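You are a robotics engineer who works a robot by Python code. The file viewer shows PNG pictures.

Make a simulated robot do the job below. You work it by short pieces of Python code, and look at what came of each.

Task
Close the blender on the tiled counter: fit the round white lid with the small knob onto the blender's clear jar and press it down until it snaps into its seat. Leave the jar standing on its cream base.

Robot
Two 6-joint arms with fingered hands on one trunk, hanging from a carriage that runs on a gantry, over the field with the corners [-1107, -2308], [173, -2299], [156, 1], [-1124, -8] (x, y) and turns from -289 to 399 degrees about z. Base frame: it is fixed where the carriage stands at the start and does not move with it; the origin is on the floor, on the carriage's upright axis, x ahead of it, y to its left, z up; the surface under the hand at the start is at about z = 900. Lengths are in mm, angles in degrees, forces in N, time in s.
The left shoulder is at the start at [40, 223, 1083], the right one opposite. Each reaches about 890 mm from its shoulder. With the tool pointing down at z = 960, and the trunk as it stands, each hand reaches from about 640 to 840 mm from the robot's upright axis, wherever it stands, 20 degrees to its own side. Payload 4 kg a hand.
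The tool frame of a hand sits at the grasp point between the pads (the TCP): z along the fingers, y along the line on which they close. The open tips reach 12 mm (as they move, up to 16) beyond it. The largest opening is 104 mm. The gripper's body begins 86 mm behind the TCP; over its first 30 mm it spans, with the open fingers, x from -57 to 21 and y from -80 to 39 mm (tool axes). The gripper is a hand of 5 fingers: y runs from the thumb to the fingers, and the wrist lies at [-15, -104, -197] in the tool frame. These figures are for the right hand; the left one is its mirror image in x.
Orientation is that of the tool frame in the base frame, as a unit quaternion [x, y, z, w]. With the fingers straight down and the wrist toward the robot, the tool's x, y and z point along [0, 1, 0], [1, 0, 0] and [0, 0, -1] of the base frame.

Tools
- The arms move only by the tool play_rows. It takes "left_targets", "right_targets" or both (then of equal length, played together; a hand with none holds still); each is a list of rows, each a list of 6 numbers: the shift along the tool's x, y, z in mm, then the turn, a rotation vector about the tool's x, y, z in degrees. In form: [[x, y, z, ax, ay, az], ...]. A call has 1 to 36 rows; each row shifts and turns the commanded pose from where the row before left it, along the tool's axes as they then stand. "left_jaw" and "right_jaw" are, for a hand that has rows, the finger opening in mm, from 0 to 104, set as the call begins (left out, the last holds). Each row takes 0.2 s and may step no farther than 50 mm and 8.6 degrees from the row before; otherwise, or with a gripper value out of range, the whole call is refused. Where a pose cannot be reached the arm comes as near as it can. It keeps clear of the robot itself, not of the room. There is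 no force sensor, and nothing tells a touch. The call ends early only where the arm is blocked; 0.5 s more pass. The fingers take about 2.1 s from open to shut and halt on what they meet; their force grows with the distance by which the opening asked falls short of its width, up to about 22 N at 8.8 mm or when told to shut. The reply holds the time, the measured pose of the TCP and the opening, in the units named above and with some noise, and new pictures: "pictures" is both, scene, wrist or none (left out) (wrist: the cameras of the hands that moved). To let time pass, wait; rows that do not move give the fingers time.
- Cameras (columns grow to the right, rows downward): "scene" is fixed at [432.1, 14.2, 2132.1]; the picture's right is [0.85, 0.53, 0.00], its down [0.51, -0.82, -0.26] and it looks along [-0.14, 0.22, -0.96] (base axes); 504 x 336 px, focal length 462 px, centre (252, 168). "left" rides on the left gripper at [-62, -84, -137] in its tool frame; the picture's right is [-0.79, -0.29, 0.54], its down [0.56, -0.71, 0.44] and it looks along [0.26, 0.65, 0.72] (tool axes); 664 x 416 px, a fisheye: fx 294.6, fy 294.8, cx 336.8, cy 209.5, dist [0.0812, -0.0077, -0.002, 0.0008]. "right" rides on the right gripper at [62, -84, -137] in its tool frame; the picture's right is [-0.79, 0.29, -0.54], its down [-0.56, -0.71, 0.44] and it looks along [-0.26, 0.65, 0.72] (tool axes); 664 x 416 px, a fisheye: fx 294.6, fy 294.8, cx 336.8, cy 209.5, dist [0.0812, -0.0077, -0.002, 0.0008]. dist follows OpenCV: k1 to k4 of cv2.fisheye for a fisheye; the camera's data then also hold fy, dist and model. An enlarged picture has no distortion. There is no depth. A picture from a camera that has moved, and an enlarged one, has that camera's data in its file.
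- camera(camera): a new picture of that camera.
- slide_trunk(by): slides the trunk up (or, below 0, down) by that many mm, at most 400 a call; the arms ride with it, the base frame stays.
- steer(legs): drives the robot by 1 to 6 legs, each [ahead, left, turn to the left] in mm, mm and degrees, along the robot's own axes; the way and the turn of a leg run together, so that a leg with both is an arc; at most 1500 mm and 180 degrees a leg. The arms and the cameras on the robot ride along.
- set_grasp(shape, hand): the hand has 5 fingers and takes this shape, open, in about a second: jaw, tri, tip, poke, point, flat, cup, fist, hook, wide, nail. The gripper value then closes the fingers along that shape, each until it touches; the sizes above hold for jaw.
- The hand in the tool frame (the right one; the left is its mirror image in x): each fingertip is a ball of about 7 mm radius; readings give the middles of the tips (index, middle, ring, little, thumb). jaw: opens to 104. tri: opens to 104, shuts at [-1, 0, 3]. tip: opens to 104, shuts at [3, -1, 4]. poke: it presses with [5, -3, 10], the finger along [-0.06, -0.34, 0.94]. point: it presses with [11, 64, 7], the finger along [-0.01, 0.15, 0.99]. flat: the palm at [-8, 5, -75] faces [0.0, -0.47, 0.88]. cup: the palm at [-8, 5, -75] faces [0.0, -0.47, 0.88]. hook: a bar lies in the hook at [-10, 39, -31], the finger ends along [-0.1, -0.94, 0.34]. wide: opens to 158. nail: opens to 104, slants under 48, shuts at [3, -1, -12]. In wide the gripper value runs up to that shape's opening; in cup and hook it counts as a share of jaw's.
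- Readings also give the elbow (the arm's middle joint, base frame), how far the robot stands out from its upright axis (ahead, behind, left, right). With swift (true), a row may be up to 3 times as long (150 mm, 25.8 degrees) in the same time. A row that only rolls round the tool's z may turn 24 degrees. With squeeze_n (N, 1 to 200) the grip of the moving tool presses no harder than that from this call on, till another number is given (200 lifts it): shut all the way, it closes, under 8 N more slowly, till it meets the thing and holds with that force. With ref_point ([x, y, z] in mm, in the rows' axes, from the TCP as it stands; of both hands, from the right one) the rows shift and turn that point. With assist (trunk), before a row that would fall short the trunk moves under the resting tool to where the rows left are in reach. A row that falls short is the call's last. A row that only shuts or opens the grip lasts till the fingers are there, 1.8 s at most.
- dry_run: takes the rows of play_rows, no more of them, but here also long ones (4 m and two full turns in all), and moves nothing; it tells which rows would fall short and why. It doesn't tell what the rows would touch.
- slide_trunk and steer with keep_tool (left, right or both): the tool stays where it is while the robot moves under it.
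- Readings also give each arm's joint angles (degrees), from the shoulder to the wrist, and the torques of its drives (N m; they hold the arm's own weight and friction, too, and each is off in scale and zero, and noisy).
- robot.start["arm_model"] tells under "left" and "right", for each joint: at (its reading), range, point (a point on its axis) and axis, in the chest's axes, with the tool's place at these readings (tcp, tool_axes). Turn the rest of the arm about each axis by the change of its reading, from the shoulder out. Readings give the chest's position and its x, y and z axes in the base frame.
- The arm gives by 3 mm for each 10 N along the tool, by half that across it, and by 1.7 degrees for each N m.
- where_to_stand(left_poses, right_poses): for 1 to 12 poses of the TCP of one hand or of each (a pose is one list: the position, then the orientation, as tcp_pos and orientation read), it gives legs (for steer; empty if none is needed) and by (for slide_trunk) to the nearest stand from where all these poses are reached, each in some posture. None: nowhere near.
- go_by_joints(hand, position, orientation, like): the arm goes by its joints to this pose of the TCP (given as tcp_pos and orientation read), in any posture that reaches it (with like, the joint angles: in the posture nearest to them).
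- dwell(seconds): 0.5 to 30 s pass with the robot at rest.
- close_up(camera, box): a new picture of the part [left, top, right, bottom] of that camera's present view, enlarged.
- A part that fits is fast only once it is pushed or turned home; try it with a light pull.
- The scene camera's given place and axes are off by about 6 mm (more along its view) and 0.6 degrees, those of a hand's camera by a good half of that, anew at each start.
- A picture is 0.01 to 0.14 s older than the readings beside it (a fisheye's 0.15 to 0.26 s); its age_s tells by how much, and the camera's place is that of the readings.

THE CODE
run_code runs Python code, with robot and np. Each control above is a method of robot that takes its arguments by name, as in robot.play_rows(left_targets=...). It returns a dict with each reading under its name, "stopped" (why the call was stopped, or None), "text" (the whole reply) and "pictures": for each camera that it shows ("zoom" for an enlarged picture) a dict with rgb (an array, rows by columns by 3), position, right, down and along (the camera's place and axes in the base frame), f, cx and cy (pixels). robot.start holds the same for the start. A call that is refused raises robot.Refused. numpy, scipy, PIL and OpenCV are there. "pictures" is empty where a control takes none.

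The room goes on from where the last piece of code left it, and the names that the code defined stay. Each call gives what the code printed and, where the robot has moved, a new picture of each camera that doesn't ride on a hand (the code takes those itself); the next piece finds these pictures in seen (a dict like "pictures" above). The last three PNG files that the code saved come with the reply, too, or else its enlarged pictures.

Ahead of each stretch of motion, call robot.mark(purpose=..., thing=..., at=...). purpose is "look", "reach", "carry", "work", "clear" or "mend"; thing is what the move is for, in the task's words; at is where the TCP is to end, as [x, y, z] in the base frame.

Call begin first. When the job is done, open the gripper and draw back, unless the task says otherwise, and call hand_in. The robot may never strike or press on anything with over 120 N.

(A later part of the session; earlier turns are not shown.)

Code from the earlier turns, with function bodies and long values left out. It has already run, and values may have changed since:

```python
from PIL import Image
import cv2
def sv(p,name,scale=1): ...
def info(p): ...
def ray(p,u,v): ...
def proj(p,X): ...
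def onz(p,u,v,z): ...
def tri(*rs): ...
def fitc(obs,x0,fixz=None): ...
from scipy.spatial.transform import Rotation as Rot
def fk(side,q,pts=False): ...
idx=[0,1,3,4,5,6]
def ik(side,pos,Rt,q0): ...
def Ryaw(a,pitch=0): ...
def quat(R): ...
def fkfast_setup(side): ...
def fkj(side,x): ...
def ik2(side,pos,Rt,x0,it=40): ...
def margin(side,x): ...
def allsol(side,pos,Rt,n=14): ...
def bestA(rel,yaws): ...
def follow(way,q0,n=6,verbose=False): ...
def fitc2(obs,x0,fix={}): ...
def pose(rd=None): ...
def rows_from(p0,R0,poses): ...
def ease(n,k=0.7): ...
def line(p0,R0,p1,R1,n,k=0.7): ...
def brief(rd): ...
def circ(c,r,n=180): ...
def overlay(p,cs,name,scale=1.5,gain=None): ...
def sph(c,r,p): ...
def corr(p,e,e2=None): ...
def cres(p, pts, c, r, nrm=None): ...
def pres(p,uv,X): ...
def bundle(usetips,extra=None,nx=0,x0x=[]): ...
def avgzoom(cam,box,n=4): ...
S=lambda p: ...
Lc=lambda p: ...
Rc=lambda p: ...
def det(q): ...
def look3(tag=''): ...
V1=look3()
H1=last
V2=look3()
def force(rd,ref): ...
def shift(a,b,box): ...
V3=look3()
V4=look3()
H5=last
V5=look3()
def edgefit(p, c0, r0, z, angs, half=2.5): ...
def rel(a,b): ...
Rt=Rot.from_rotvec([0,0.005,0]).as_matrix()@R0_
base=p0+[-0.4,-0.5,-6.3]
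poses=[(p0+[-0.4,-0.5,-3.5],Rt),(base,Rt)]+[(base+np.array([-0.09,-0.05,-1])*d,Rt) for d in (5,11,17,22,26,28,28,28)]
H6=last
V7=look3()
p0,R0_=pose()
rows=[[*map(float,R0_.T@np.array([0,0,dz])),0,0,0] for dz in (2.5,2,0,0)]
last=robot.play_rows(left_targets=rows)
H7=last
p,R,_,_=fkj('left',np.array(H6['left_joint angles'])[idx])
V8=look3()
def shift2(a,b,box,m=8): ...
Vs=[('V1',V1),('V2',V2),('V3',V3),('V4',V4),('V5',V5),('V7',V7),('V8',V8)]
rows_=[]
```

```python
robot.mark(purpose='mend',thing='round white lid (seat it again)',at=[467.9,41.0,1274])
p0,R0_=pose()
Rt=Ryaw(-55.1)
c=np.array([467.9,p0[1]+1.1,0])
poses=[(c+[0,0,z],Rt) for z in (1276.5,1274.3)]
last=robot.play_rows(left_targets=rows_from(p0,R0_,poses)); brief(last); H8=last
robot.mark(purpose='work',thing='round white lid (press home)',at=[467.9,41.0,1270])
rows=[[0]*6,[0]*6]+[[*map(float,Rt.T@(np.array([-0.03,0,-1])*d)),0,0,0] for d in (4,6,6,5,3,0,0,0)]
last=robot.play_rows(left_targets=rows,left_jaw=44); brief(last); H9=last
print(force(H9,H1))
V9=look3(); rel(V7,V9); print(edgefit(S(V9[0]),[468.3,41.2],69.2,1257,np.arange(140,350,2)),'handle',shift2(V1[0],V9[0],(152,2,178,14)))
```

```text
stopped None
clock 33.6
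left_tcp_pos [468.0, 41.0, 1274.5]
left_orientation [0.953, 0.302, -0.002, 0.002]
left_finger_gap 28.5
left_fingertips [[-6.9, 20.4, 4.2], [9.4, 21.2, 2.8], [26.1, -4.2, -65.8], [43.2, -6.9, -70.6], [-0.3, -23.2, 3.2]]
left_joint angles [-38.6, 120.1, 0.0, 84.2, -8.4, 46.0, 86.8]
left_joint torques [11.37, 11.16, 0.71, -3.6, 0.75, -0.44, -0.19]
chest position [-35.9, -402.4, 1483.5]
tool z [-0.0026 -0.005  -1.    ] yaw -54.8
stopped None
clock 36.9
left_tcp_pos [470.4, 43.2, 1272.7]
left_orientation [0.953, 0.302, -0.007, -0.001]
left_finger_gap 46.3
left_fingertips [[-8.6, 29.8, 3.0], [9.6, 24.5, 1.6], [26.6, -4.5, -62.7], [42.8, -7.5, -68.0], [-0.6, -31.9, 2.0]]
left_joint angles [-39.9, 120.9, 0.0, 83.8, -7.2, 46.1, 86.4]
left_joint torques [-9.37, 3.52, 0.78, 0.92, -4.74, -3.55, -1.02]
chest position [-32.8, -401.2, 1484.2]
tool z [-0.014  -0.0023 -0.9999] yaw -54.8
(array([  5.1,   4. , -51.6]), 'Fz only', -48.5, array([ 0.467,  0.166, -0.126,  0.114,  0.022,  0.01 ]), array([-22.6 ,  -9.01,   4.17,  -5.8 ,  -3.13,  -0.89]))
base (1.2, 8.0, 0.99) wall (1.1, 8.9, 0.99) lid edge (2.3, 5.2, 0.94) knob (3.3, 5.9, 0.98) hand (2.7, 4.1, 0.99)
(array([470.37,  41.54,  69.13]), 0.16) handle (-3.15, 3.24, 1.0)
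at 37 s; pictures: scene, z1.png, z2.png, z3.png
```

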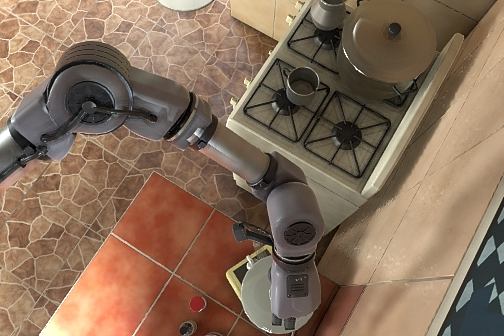

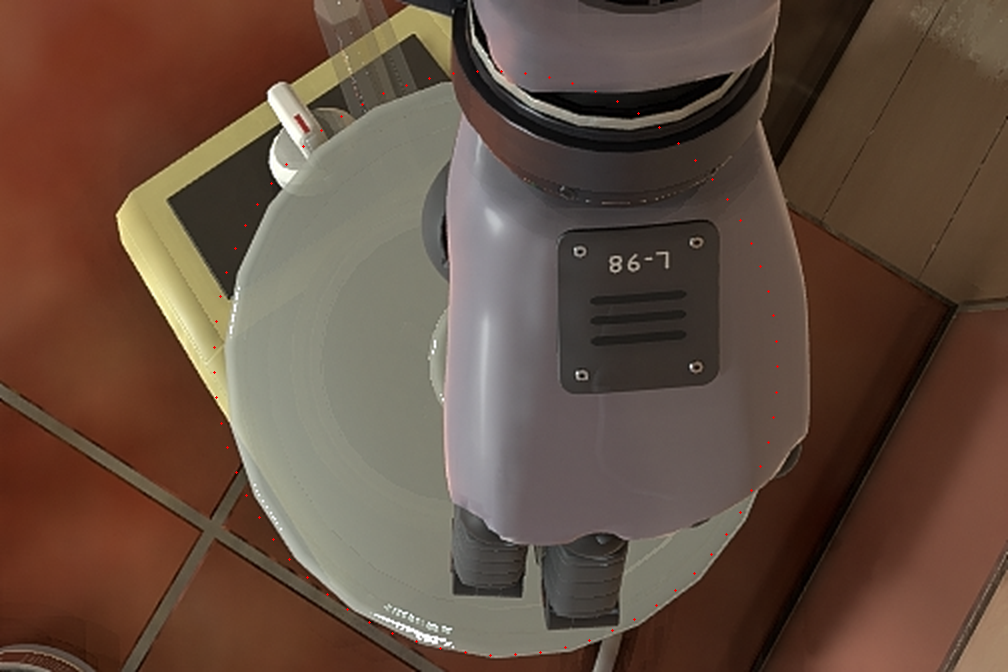

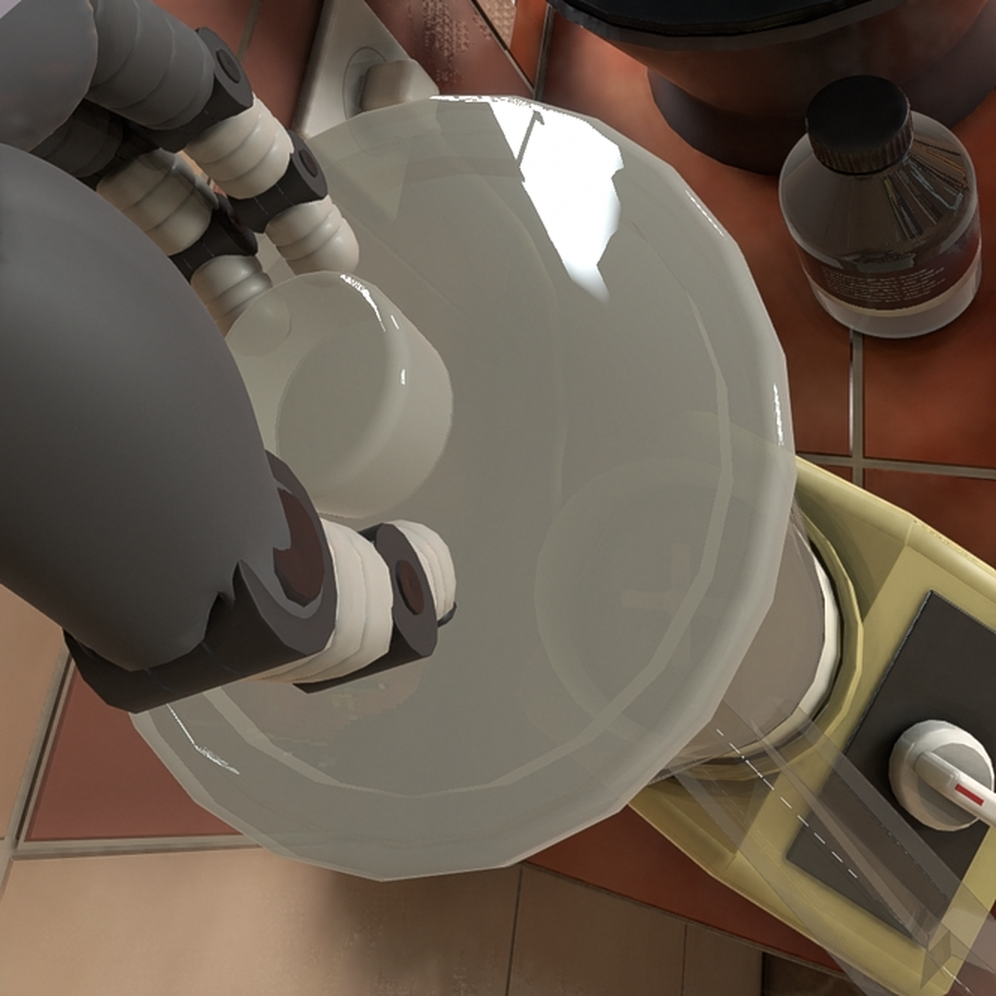

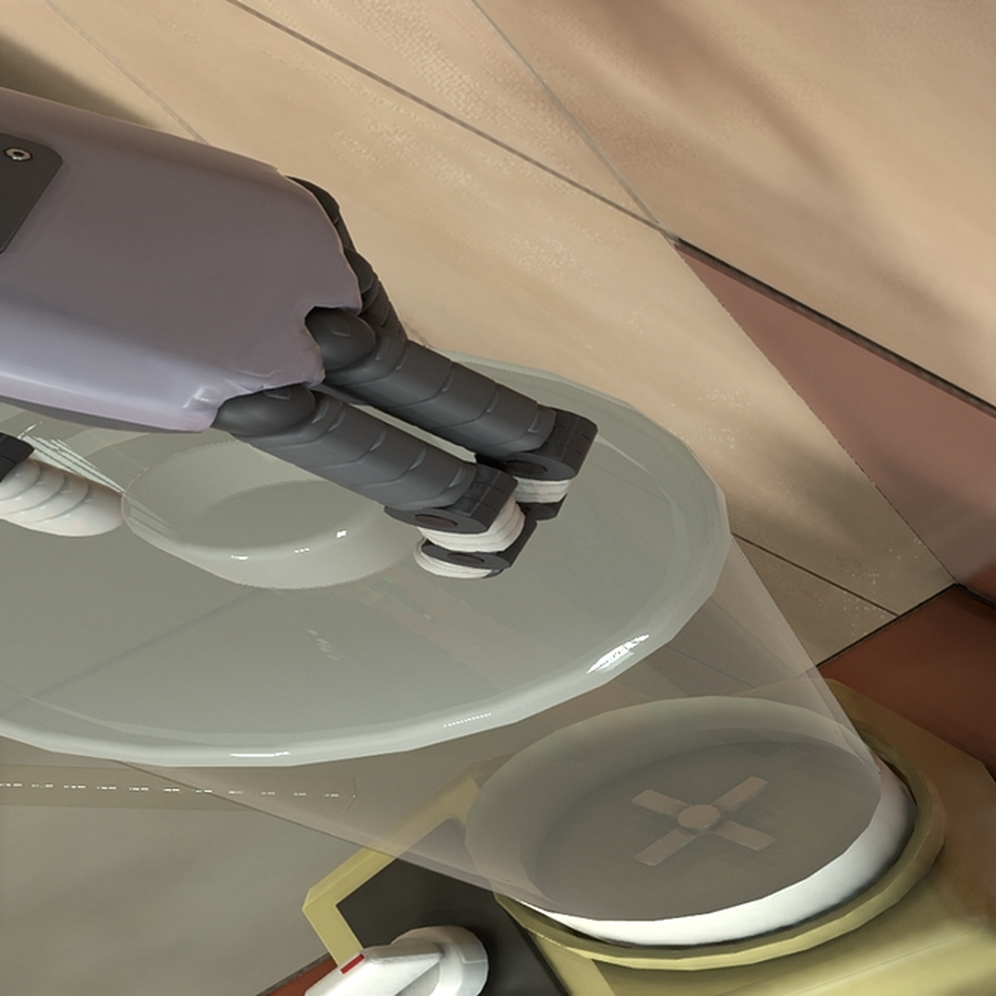

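```python
robot.mark(purpose='work',thing='round white lid (light pull to try its seat)',at=[468.2,41.0,1278])
rows=[[*map(float,Rt.T@(np.array([-0.03,0,-1])*-d)),0,0,0] for d in (6,8,6,4.3,0)]
last=robot.play_rows(left_targets=rows); brief(last); H10=last
print(force(H10,H1)[:3])
V10=look3(); rel(V7,V10); print(edgefit(S(V10[0]),[468.3,41.2],69.2,1257,np.arange(140,350,2)),'handle',shift2(V1[0],V10[0],(152,2,178,14)))
```

```text
stopped None
clock 38.4
left_tcp_pos [467.9, 41.5, 1274.7]
left_orientation [0.954, 0.301, -0.003, 0.002]
left_finger_gap 43.2
left_fingertips [[-8.7, 28.2, 4.0], [9.6, 28.2, 2.4], [26.3, -6.7, -57.3], [41.9, -10.5, -64.2], [-0.4, -29.0, 4.2]]
left_joint angles [-38.9, 120.2, 0.0, 84.1, -8.2, 46.0, 86.6]
left_joint torques [12.05, 11.28, 0.69, -2.72, 1.02, -0.36, -0.1]
chest position [-33.9, -402.6, 1483.9]
tool z [-0.0045 -0.0056 -1.    ] yaw -55.0
(array([-2.2,  0.8, -1.8]), 'Fz only', -3.0)
base (-1.0, 0.9, 1.0) wall (-0.6, 0.8, 0.99) lid edge (-0.2, -0.1, 0.96) knob (-0.3, -0.9, 0.98) hand (-10.4, -1.0, 0.96)
(array([469.32,  40.72,  69.1 ]), 0.18) handle (-4.44, 3.1, 1.0)
at 38 s; pictures: scene, z1.png, z2.png, z3.png
```

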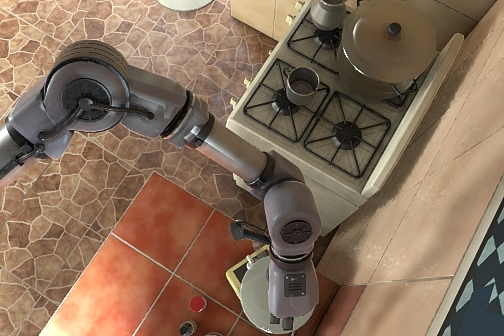

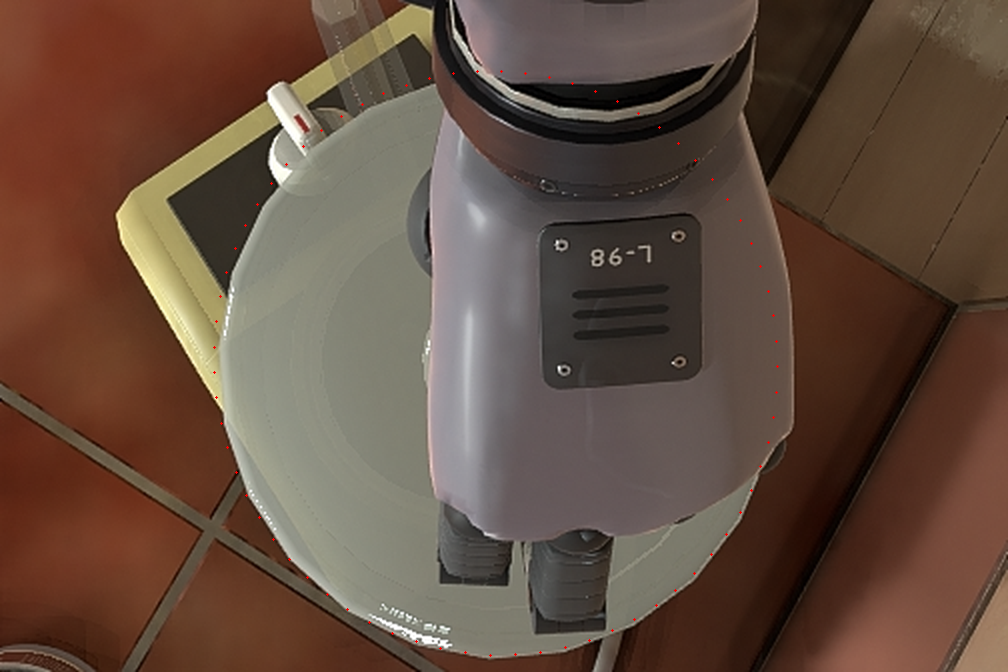

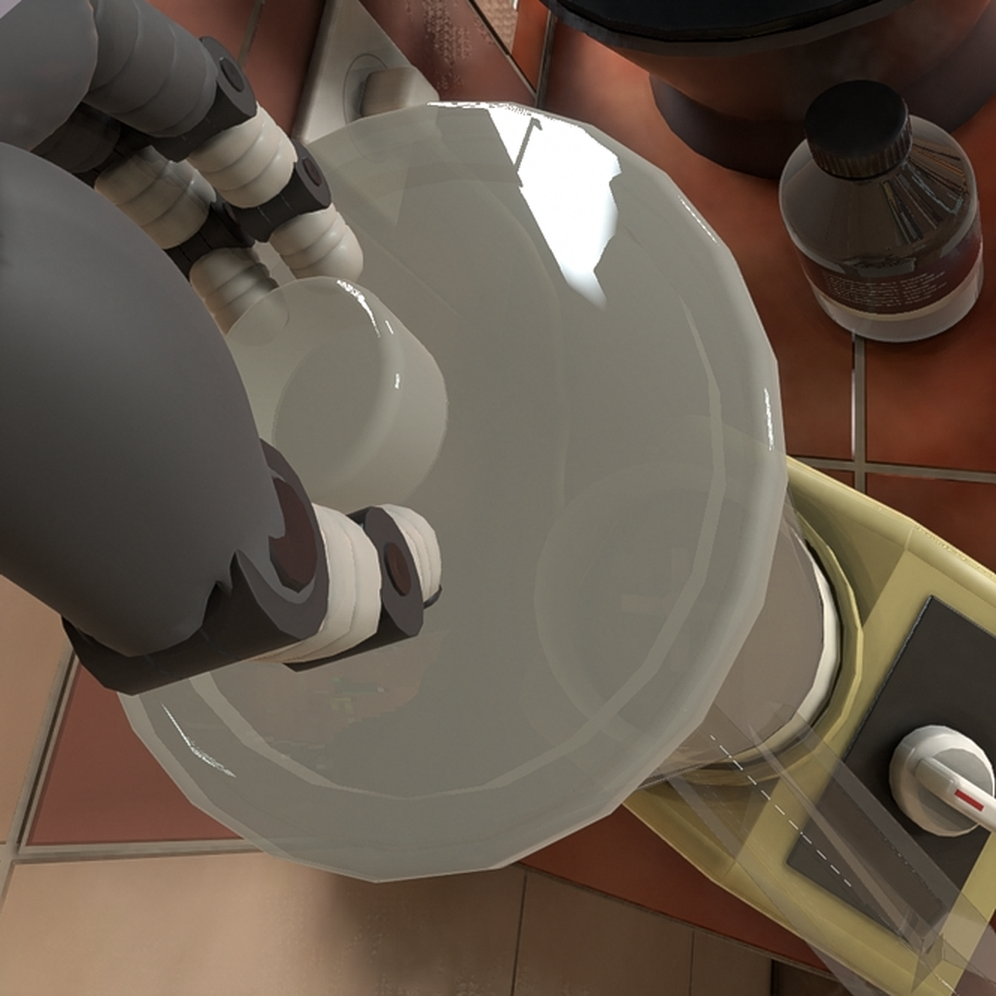

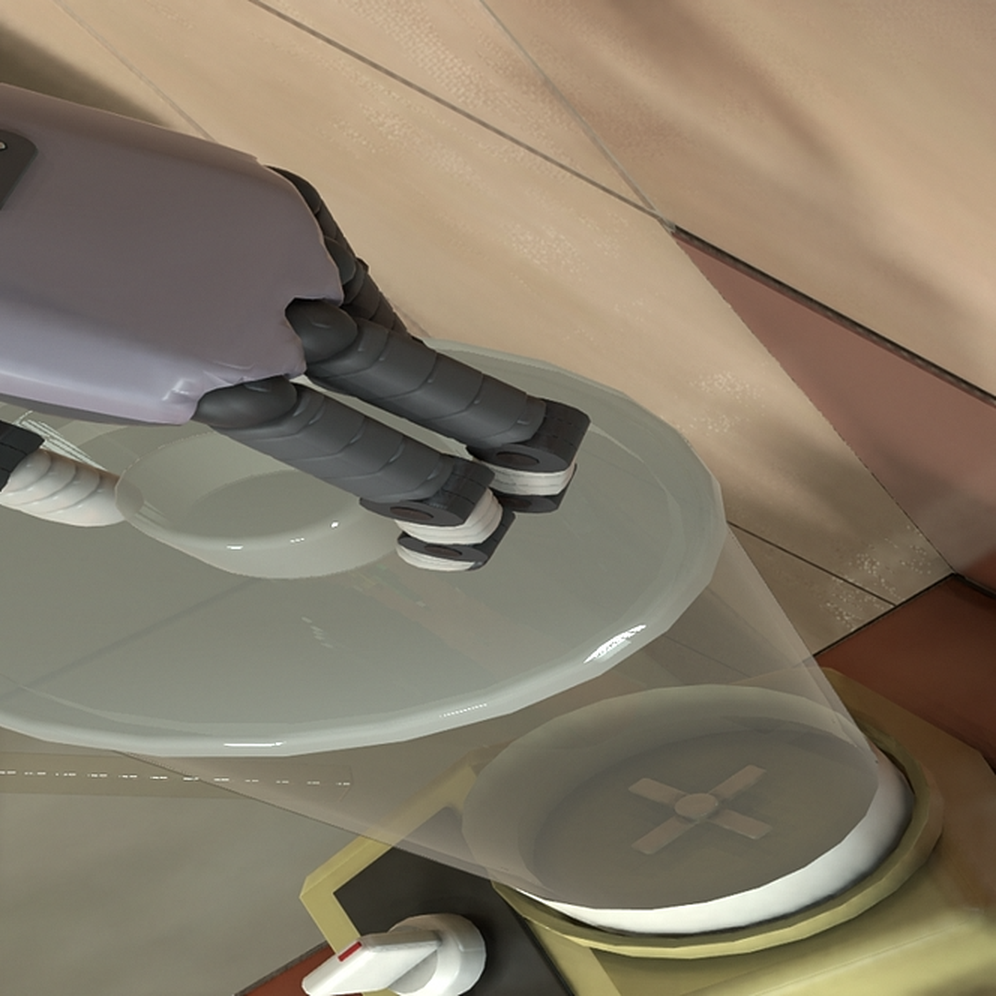

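```python
last=robot.play_rows(left_targets=[[0]*6],left_jaw=0,squeeze_n=2); brief(last); H11=last
V11=look3()
last=robot.play_rows(left_targets=[[*map(float,Rt.T@np.array([0,0,d])),0,0,0] for d in (1.5,2,0,0)]); brief(last); H12=last
print(force(H11,H1)[:3],force(H12,H1)[:3])
V12=look3(); rel(V10,V11); rel(V11,V12)
for V in (V11,V12): print(edgefit(S(V[0]),[468.3,41.2],69.2,1257,np.arange(140,350,2)),'handle',shift2(V1[0],V[0],(152,2,178,14)))
```

```text
stopped None
clock 39.1
left_tcp_pos [467.7, 41.6, 1274.7]
left_orientation [0.953, 0.302, -0.002, 0.001]
left_finger_gap 41.8
left_fingertips [[-8.7, 28.2, 4.0], [10.2, 25.5, 2.7], [26.3, -6.7, -57.3], [42.1, -9.5, -64.5], [0.5, -28.6, 3.2]]
left_joint angles [-38.9, 120.2, 0.0, 84.1, -8.2, 46.0, 86.6]
left_joint torques [11.71, 11.72, 0.61, -3.06, 0.91, -0.35, -0.13]
chest position [-33.9, -402.5, 1484.0]
tool z [-0.0032 -0.0031 -1.    ] yaw -54.8
stopped None
clock 40.2
left_tcp_pos [467.1, 41.0, 1277.6]
left_orientation [0.953, 0.302, -0.002, 0.003]
left_finger_gap 37.3
left_fingertips [[-8.5, 25.8, 4.1], [10.3, 25.0, 3.1], [26.1, -7.2, -59.0], [41.6, -8.8, -64.8], [-0.2, -25.0, 2.8]]
left_joint angles [-38.2, 119.9, 0.0, 84.3, -8.9, 46.3, 87.3]
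left_joint torques [13.58, 12.53, 0.44, -3.58, 1.29, -0.36, -0.13]
chest position [-34.1, -402.7, 1483.9]
tool z [-0.002  -0.0069 -1.    ] yaw -54.8
(array([-0.9,  0.7, -2.8]), 'Fz only', -3.2) (array([-0.3,  0.6,  1. ]), 'Fz only', 0.8)
base (-0.1, 0.6, 1.0) wall (0.9, 1.0, 0.99) lid edge (0.2, 0.2, 0.98) knob (1.1, 0.7, 0.98) hand (-0.8, 0.9, 0.99)
base (-0.6, -0.6, 1.0) wall (-0.9, -1.0, 0.99) lid edge (-0.2, -0.3, 0.97) knob (-0.8, -0.9, 0.99) hand (-9.2, -2.8, 0.99)
(array([469.4 ,  40.68,  69.12]), 0.16) handle (-4.38, 3.2, 1.0)
(array([469.5 ,  40.58,  69.13]), 0.16) handle (-4.39, 3.2, 1.0)
at 40 s; pictures: scene, z1.png, z2.png, z3.png
```

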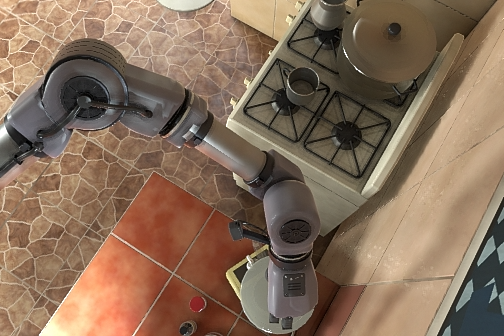

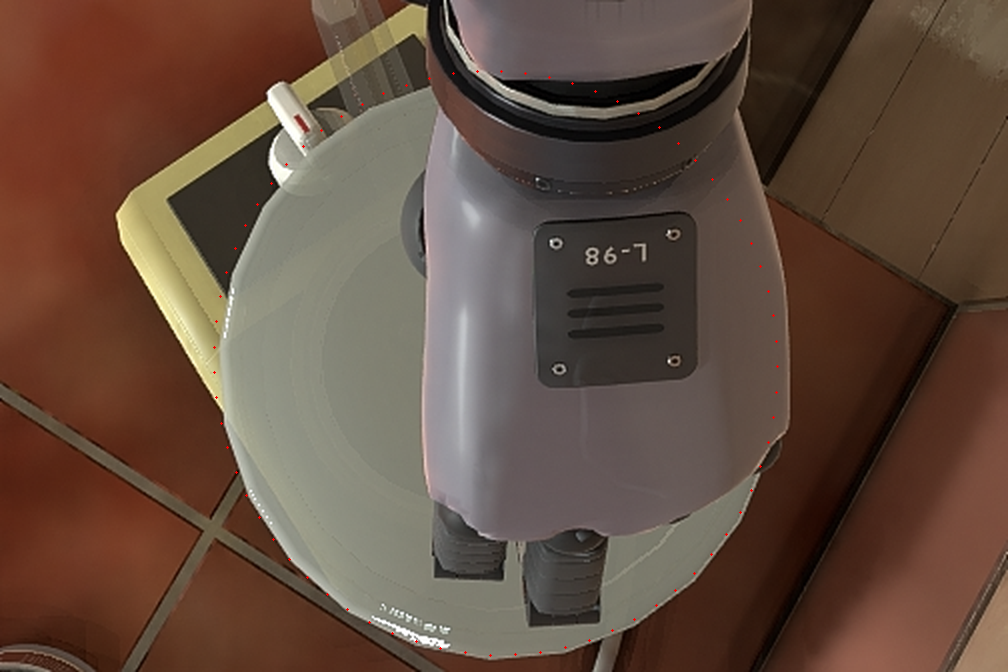

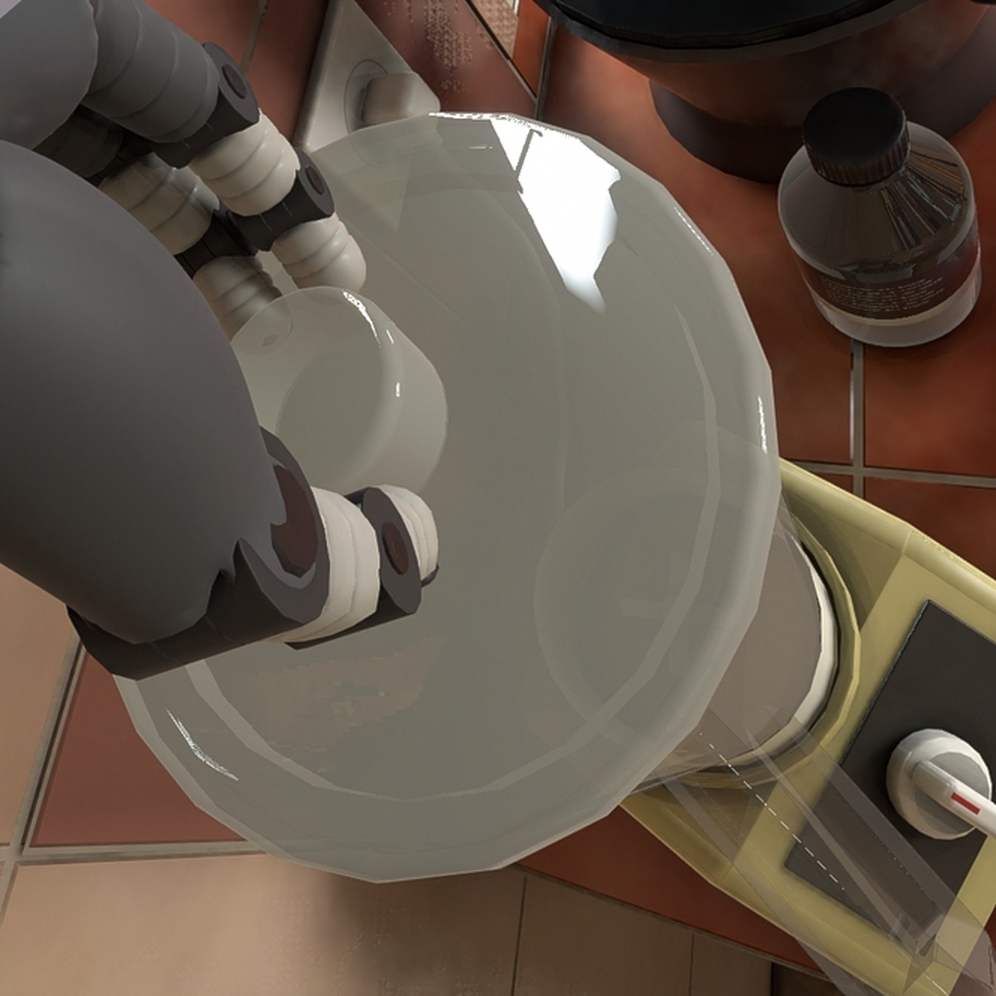

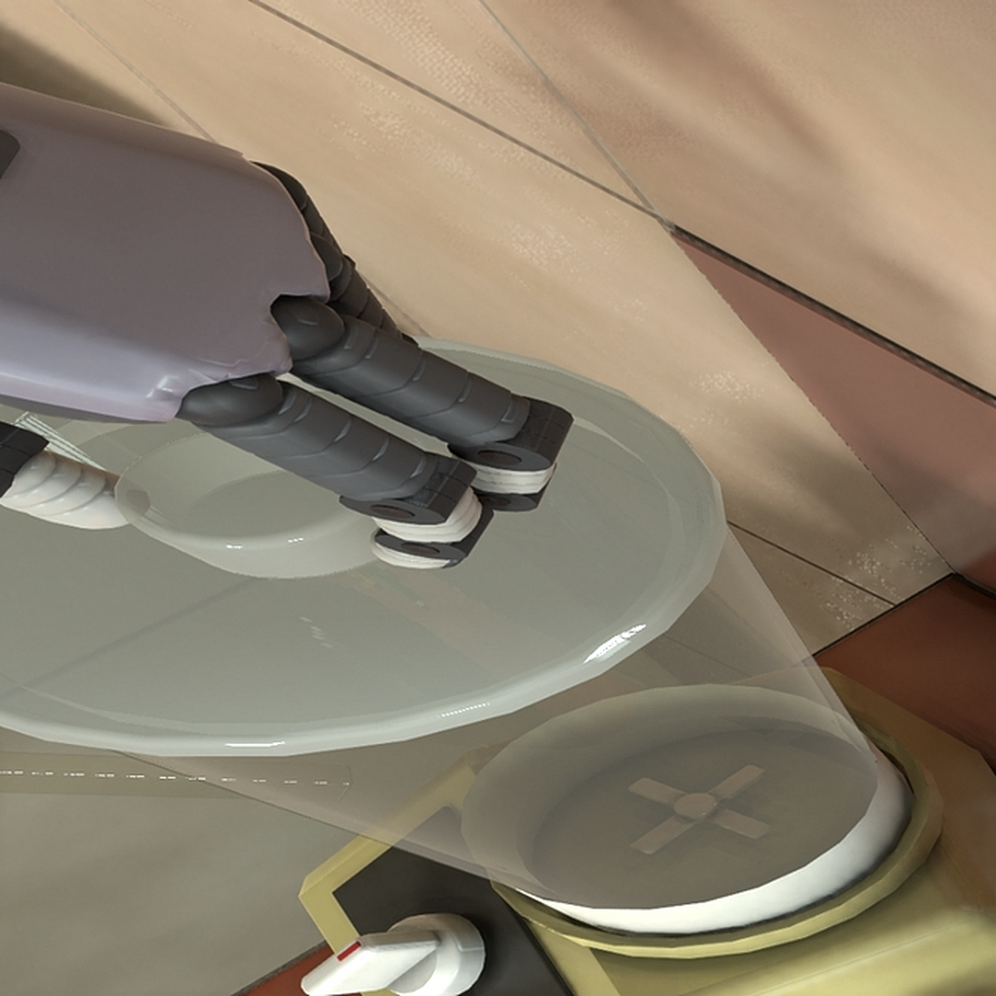

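```python
last=robot.dwell(seconds=2); brief(last); H13=last
V13=look3(); rel(V12,V13); print(edgefit(S(V13[0]),[468.3,41.2],69.2,1257,np.arange(140,350,2)),'handle',shift2(V1[0],V13[0],(152,2,178,14)))
print(force(H13,H1)[:3])
```

```text
stopped None
clock 42.2
left_tcp_pos [467.2, 40.9, 1277.6]
left_orientation [0.953, 0.302, -0.002, 0.003]
left_finger_gap 34.5
left_fingertips [[-8.1, 24.3, 4.0], [10.6, 24.0, 3.2], [26.1, -7.2, -59.0], [41.6, -8.8, -64.8], [-0.2, -25.0, 2.8]]
left_joint angles [-38.2, 119.9, 0.0, 84.3, -8.8, 46.2, 87.2]
left_joint torques [13.07, 12.12, 0.61, -3.52, 1.1, -0.35, -0.1]
chest position [-34.1, -402.7, 1484.0]
tool z [-0.002  -0.0069 -1.    ] yaw -54.8
base (-0.2, -0.0, 1.0) wall (-0.2, 0.1, 1.0) lid edge (-0.2, 0.1, 0.98) knob (-0.3, 0.1, 0.99) hand (-0.5, -0.4, 0.99)
(array([469.51,  40.59,  69.12]), 0.15) handle (-4.38, 3.2, 1.0)
(array([-1.2,  1.2,  0.2]), 'Fz only', -0.4)
at 42 s; pictures: scene, z1.png, z2.png, z3.png
```

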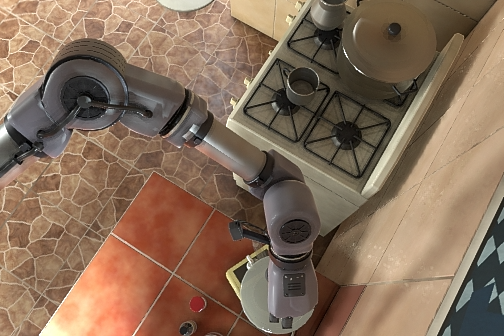

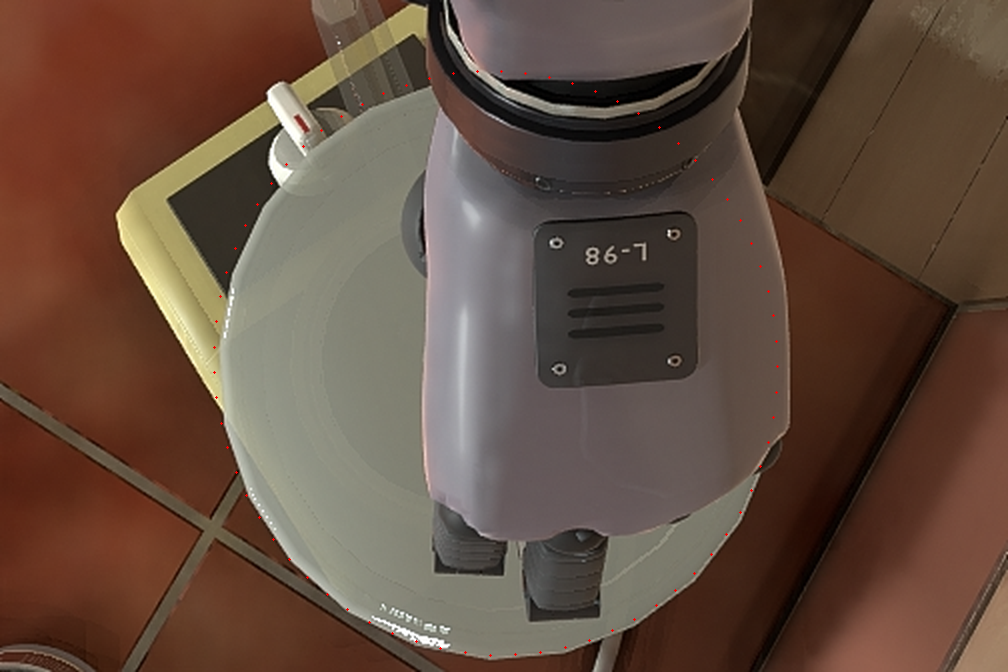

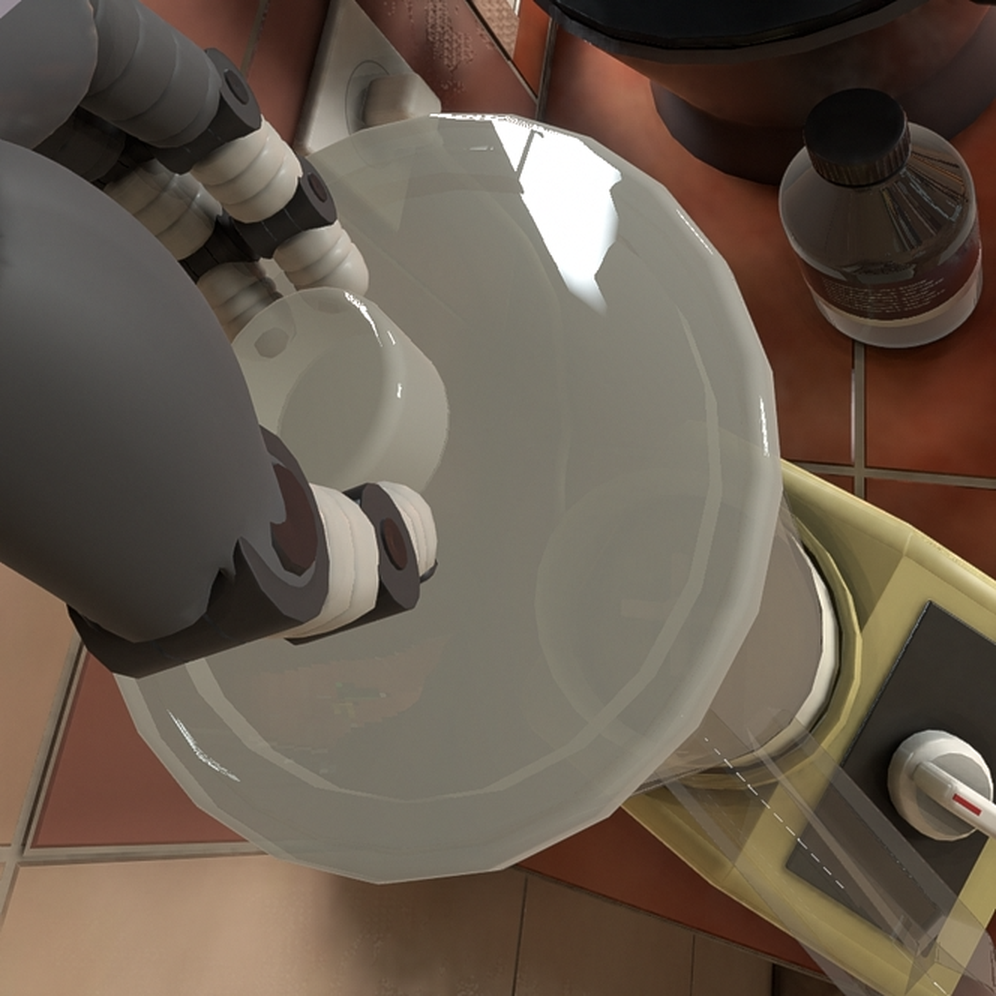

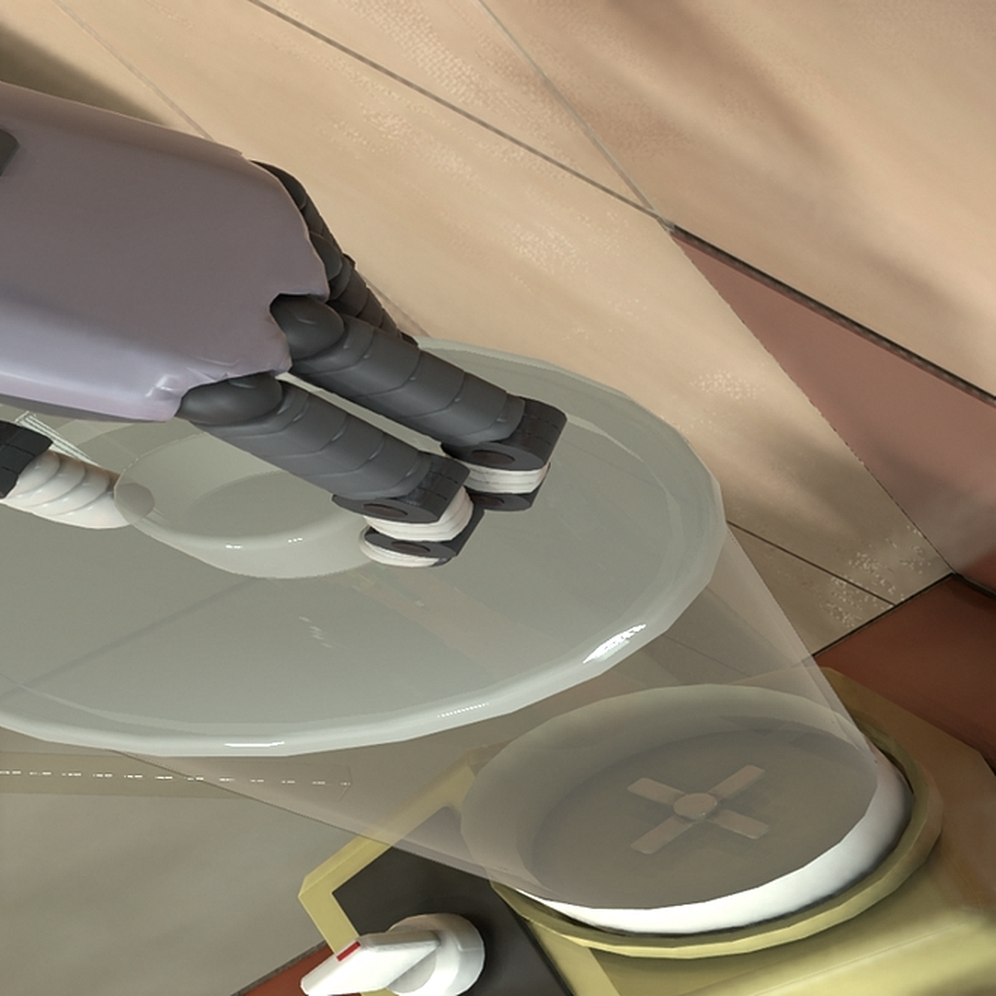

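```python
robot.mark(purpose='work',thing='round white lid (light pull to try its seat)',at=[467.2,41.0,1280])
last=robot.play_rows(left_targets=[[*map(float,Rt.T@np.array([0,0,d])),0,0,0] for d in (1.25,1.25,0,0)]); brief(last); H14=last
print(force(H14,H1)[:3])
V14=look3(); rel(V13,V14); print(edgefit(S(V14[0]),[468.3,41.2],69.2,1257,np.arange(140,350,2)),'handle',shift2(V1[0],V14[0],(152,2,178,14)))
print('lid in hand',shift2(V13[1],V14[1],(490,300,540,400)),shift2(V13[1],V14[1],(220,560,330,600)))
```

```text
stopped None
clock 43.1
left_tcp_pos [466.0, 41.7, 1278.8]
left_orientation [0.953, 0.302, -0.002, 0.003]
left_finger_gap 34.6
left_fingertips [[-8.1, 24.3, 4.0], [10.4, 24.2, 4.1], [26.1, -7.2, -59.0], [41.6, -8.8, -64.8], [-0.2, -25.0, 2.8]]
left_joint angles [-38.0, 119.9, 0.0, 84.2, -9.1, 46.4, 87.5]
left_joint torques [13.68, 12.91, 0.59, -3.88, 1.49, -0.24, -0.05]
chest position [-34.1, -402.7, 1483.9]
tool z [-0.002  -0.0069 -1.    ] yaw -54.8
(array([0.4, 0.5, 1.2]), 'Fz only', 1.5)
base (-0.1, -0.4, 1.0) wall (0.7, 0.1, 0.99) lid edge (0.1, -0.3, 0.98) knob (0.8, -0.2, 0.98) hand (-3.4, -2.0, 1.0)
(array([469.46,  40.58,  69.13]), 0.15) handle (-4.42, 3.19, 1.0)
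lid in hand (0.08, 0.74, 1.0) (2.02, -0.57, 1.0)
at 43 s; pictures: scene, z1.png, z2.png, z3.png
```

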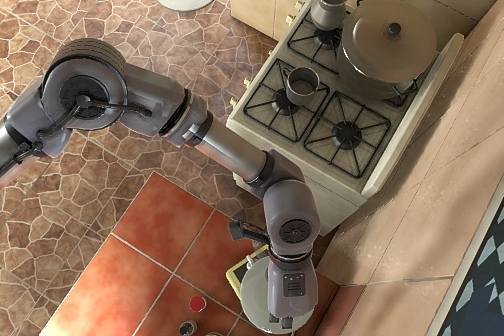

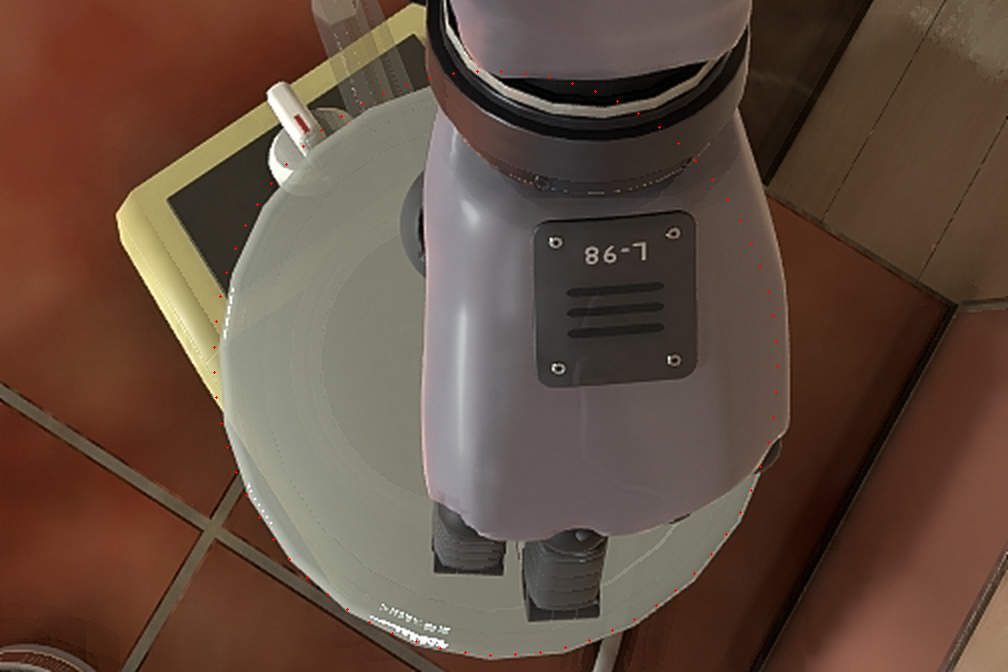

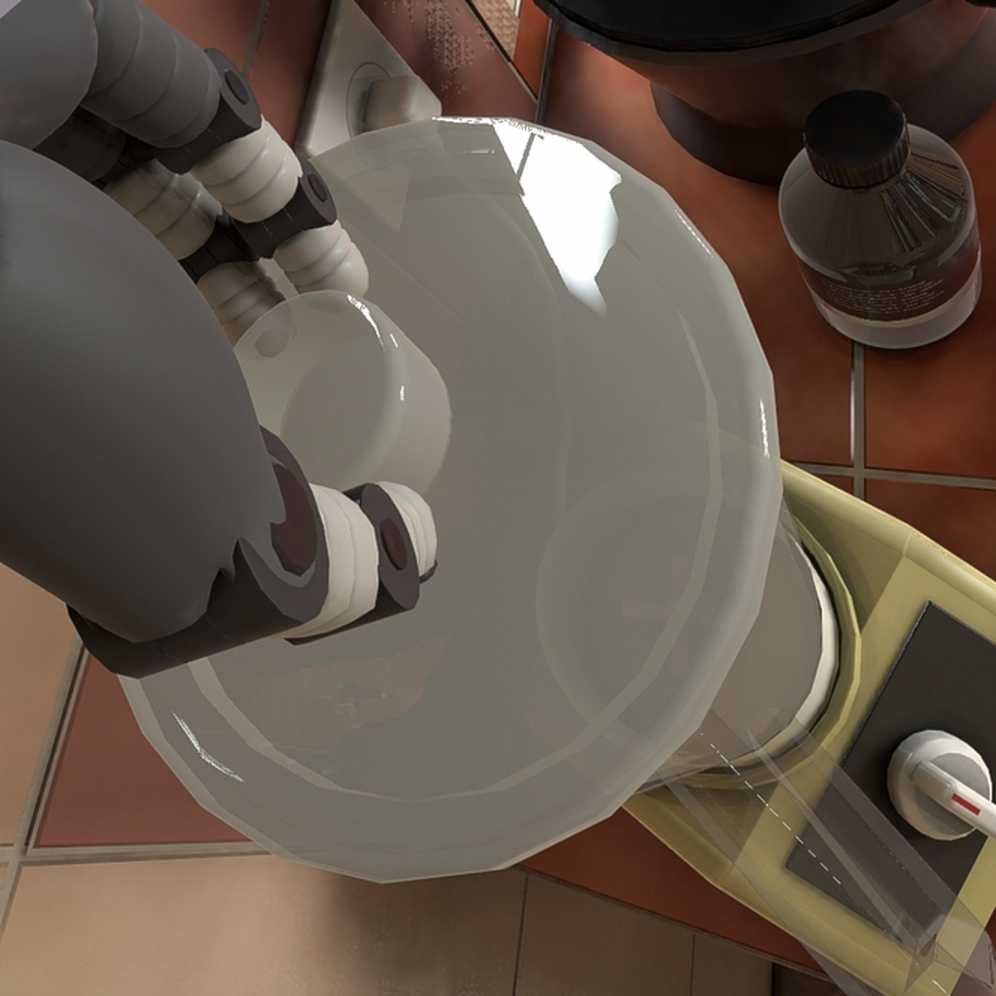

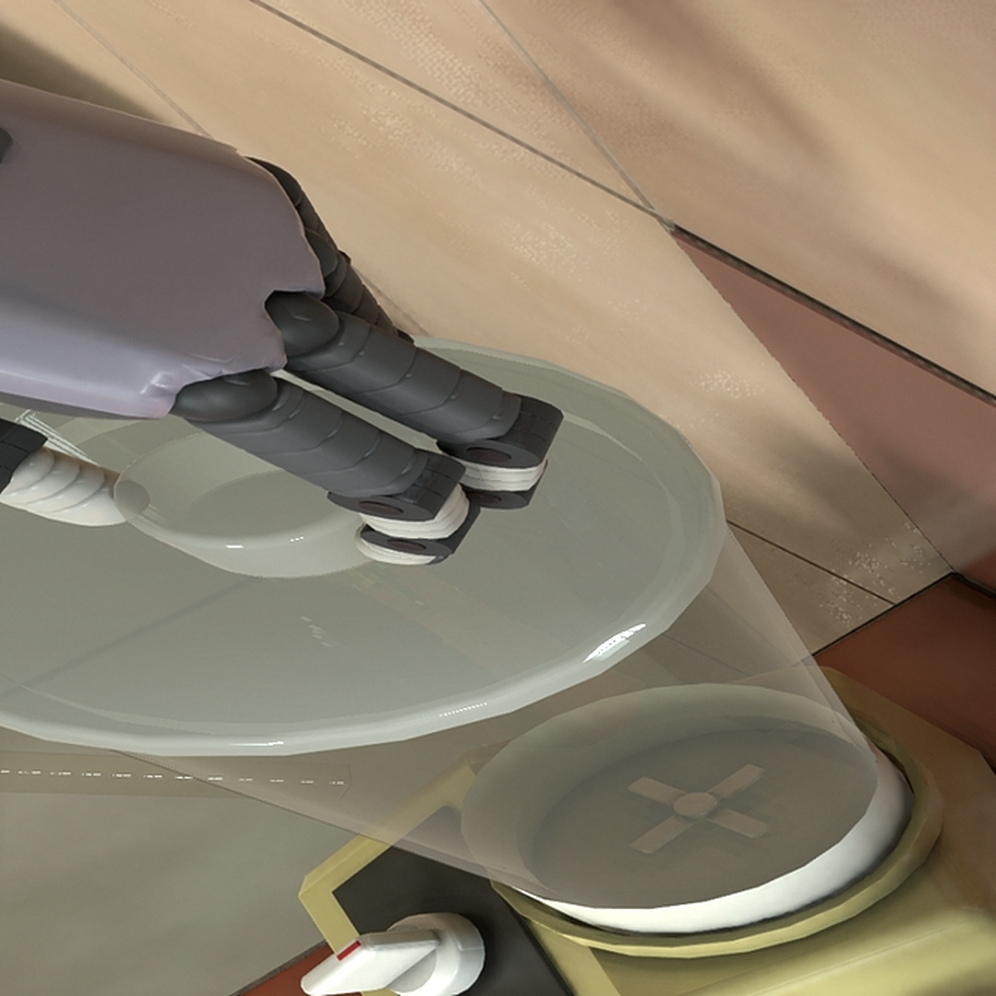

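```python
robot.mark(purpose='work',thing='round white lid (light pull to try its seat)',at=[467.2,41.0,1281])
last=robot.play_rows(left_targets=[[*map(float,Rt.T@np.array([0,0,d])),0,0,0] for d in (1,1,0,0)]); brief(last); H15=last
print(force(H15,H1)[:3],force(H15,H12)[:3])
V15=look3(); rel(V14,V15); rel(V13,V15); print(edgefit(S(V15[0]),[468.3,41.2],69.2,1257,np.arange(140,350,2)),'handle',shift2(V1[0],V15[0],(152,2,178,14)))
for rd in (H11,H12,H13,H14,H15):
    print((fkj('left',np.array(rd['left_joint angles'])[idx])[0]+[-34.3,-401.9,1483.6]).round(1))
```

```text
stopped None
clock 44.0
left_tcp_pos [466.9, 40.9, 1279.8]
left_orientation [0.953, 0.302, -0.002, 0.003]
left_finger_gap 34.6
left_fingertips [[-8.1, 24.3, 4.0], [10.4, 24.2, 4.1], [26.1, -7.2, -59.0], [41.6, -8.8, -64.8], [-0.2, -25.0, 2.8]]
left_joint angles [-37.7, 119.9, 0.0, 84.3, -9.3, 46.5, 87.8]
left_joint torques [14.38, 12.63, 0.7, -3.82, 1.55, -0.21, -0.08]
chest position [-34.2, -402.8, 1484.0]
tool z [-0.002  -0.0069 -1.    ] yaw -54.8
(array([-1.2,  1. ,  3.1]), 'Fz only', 2.5) (array([-0.9,  0.4,  2.1]), 'Fz only', 1.6)
base (-0.1, -0.1, 1.0) wall (-0.1, 0.1, 1.0) lid edge (-0.2, 0.1, 0.98) knob (-0.5, 0.1, 0.99) hand (-3.4, -1.6, 0.99)
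base (-0.2, -0.5, 1.0) wall (-0.9, -1.0, 0.99) lid edge (-0.1, -0.2, 0.98) knob (0.4, -0.2, 0.99) hand (-6.8, -3.8, 0.99)
(array([469.4 ,  40.55,  69.13]), 0.16) handle (-4.46, 3.22, 1.0)
[ 471.8   37.9 1273.2]
[ 470.5   37.2 1276.3]
[ 471.    37.3 1276.5]
[ 470.9   37.9 1277.8]
[ 470.8   37.1 1279.7]
at 44 s; pictures: scene, z1.png, z2.png, z3.png
```

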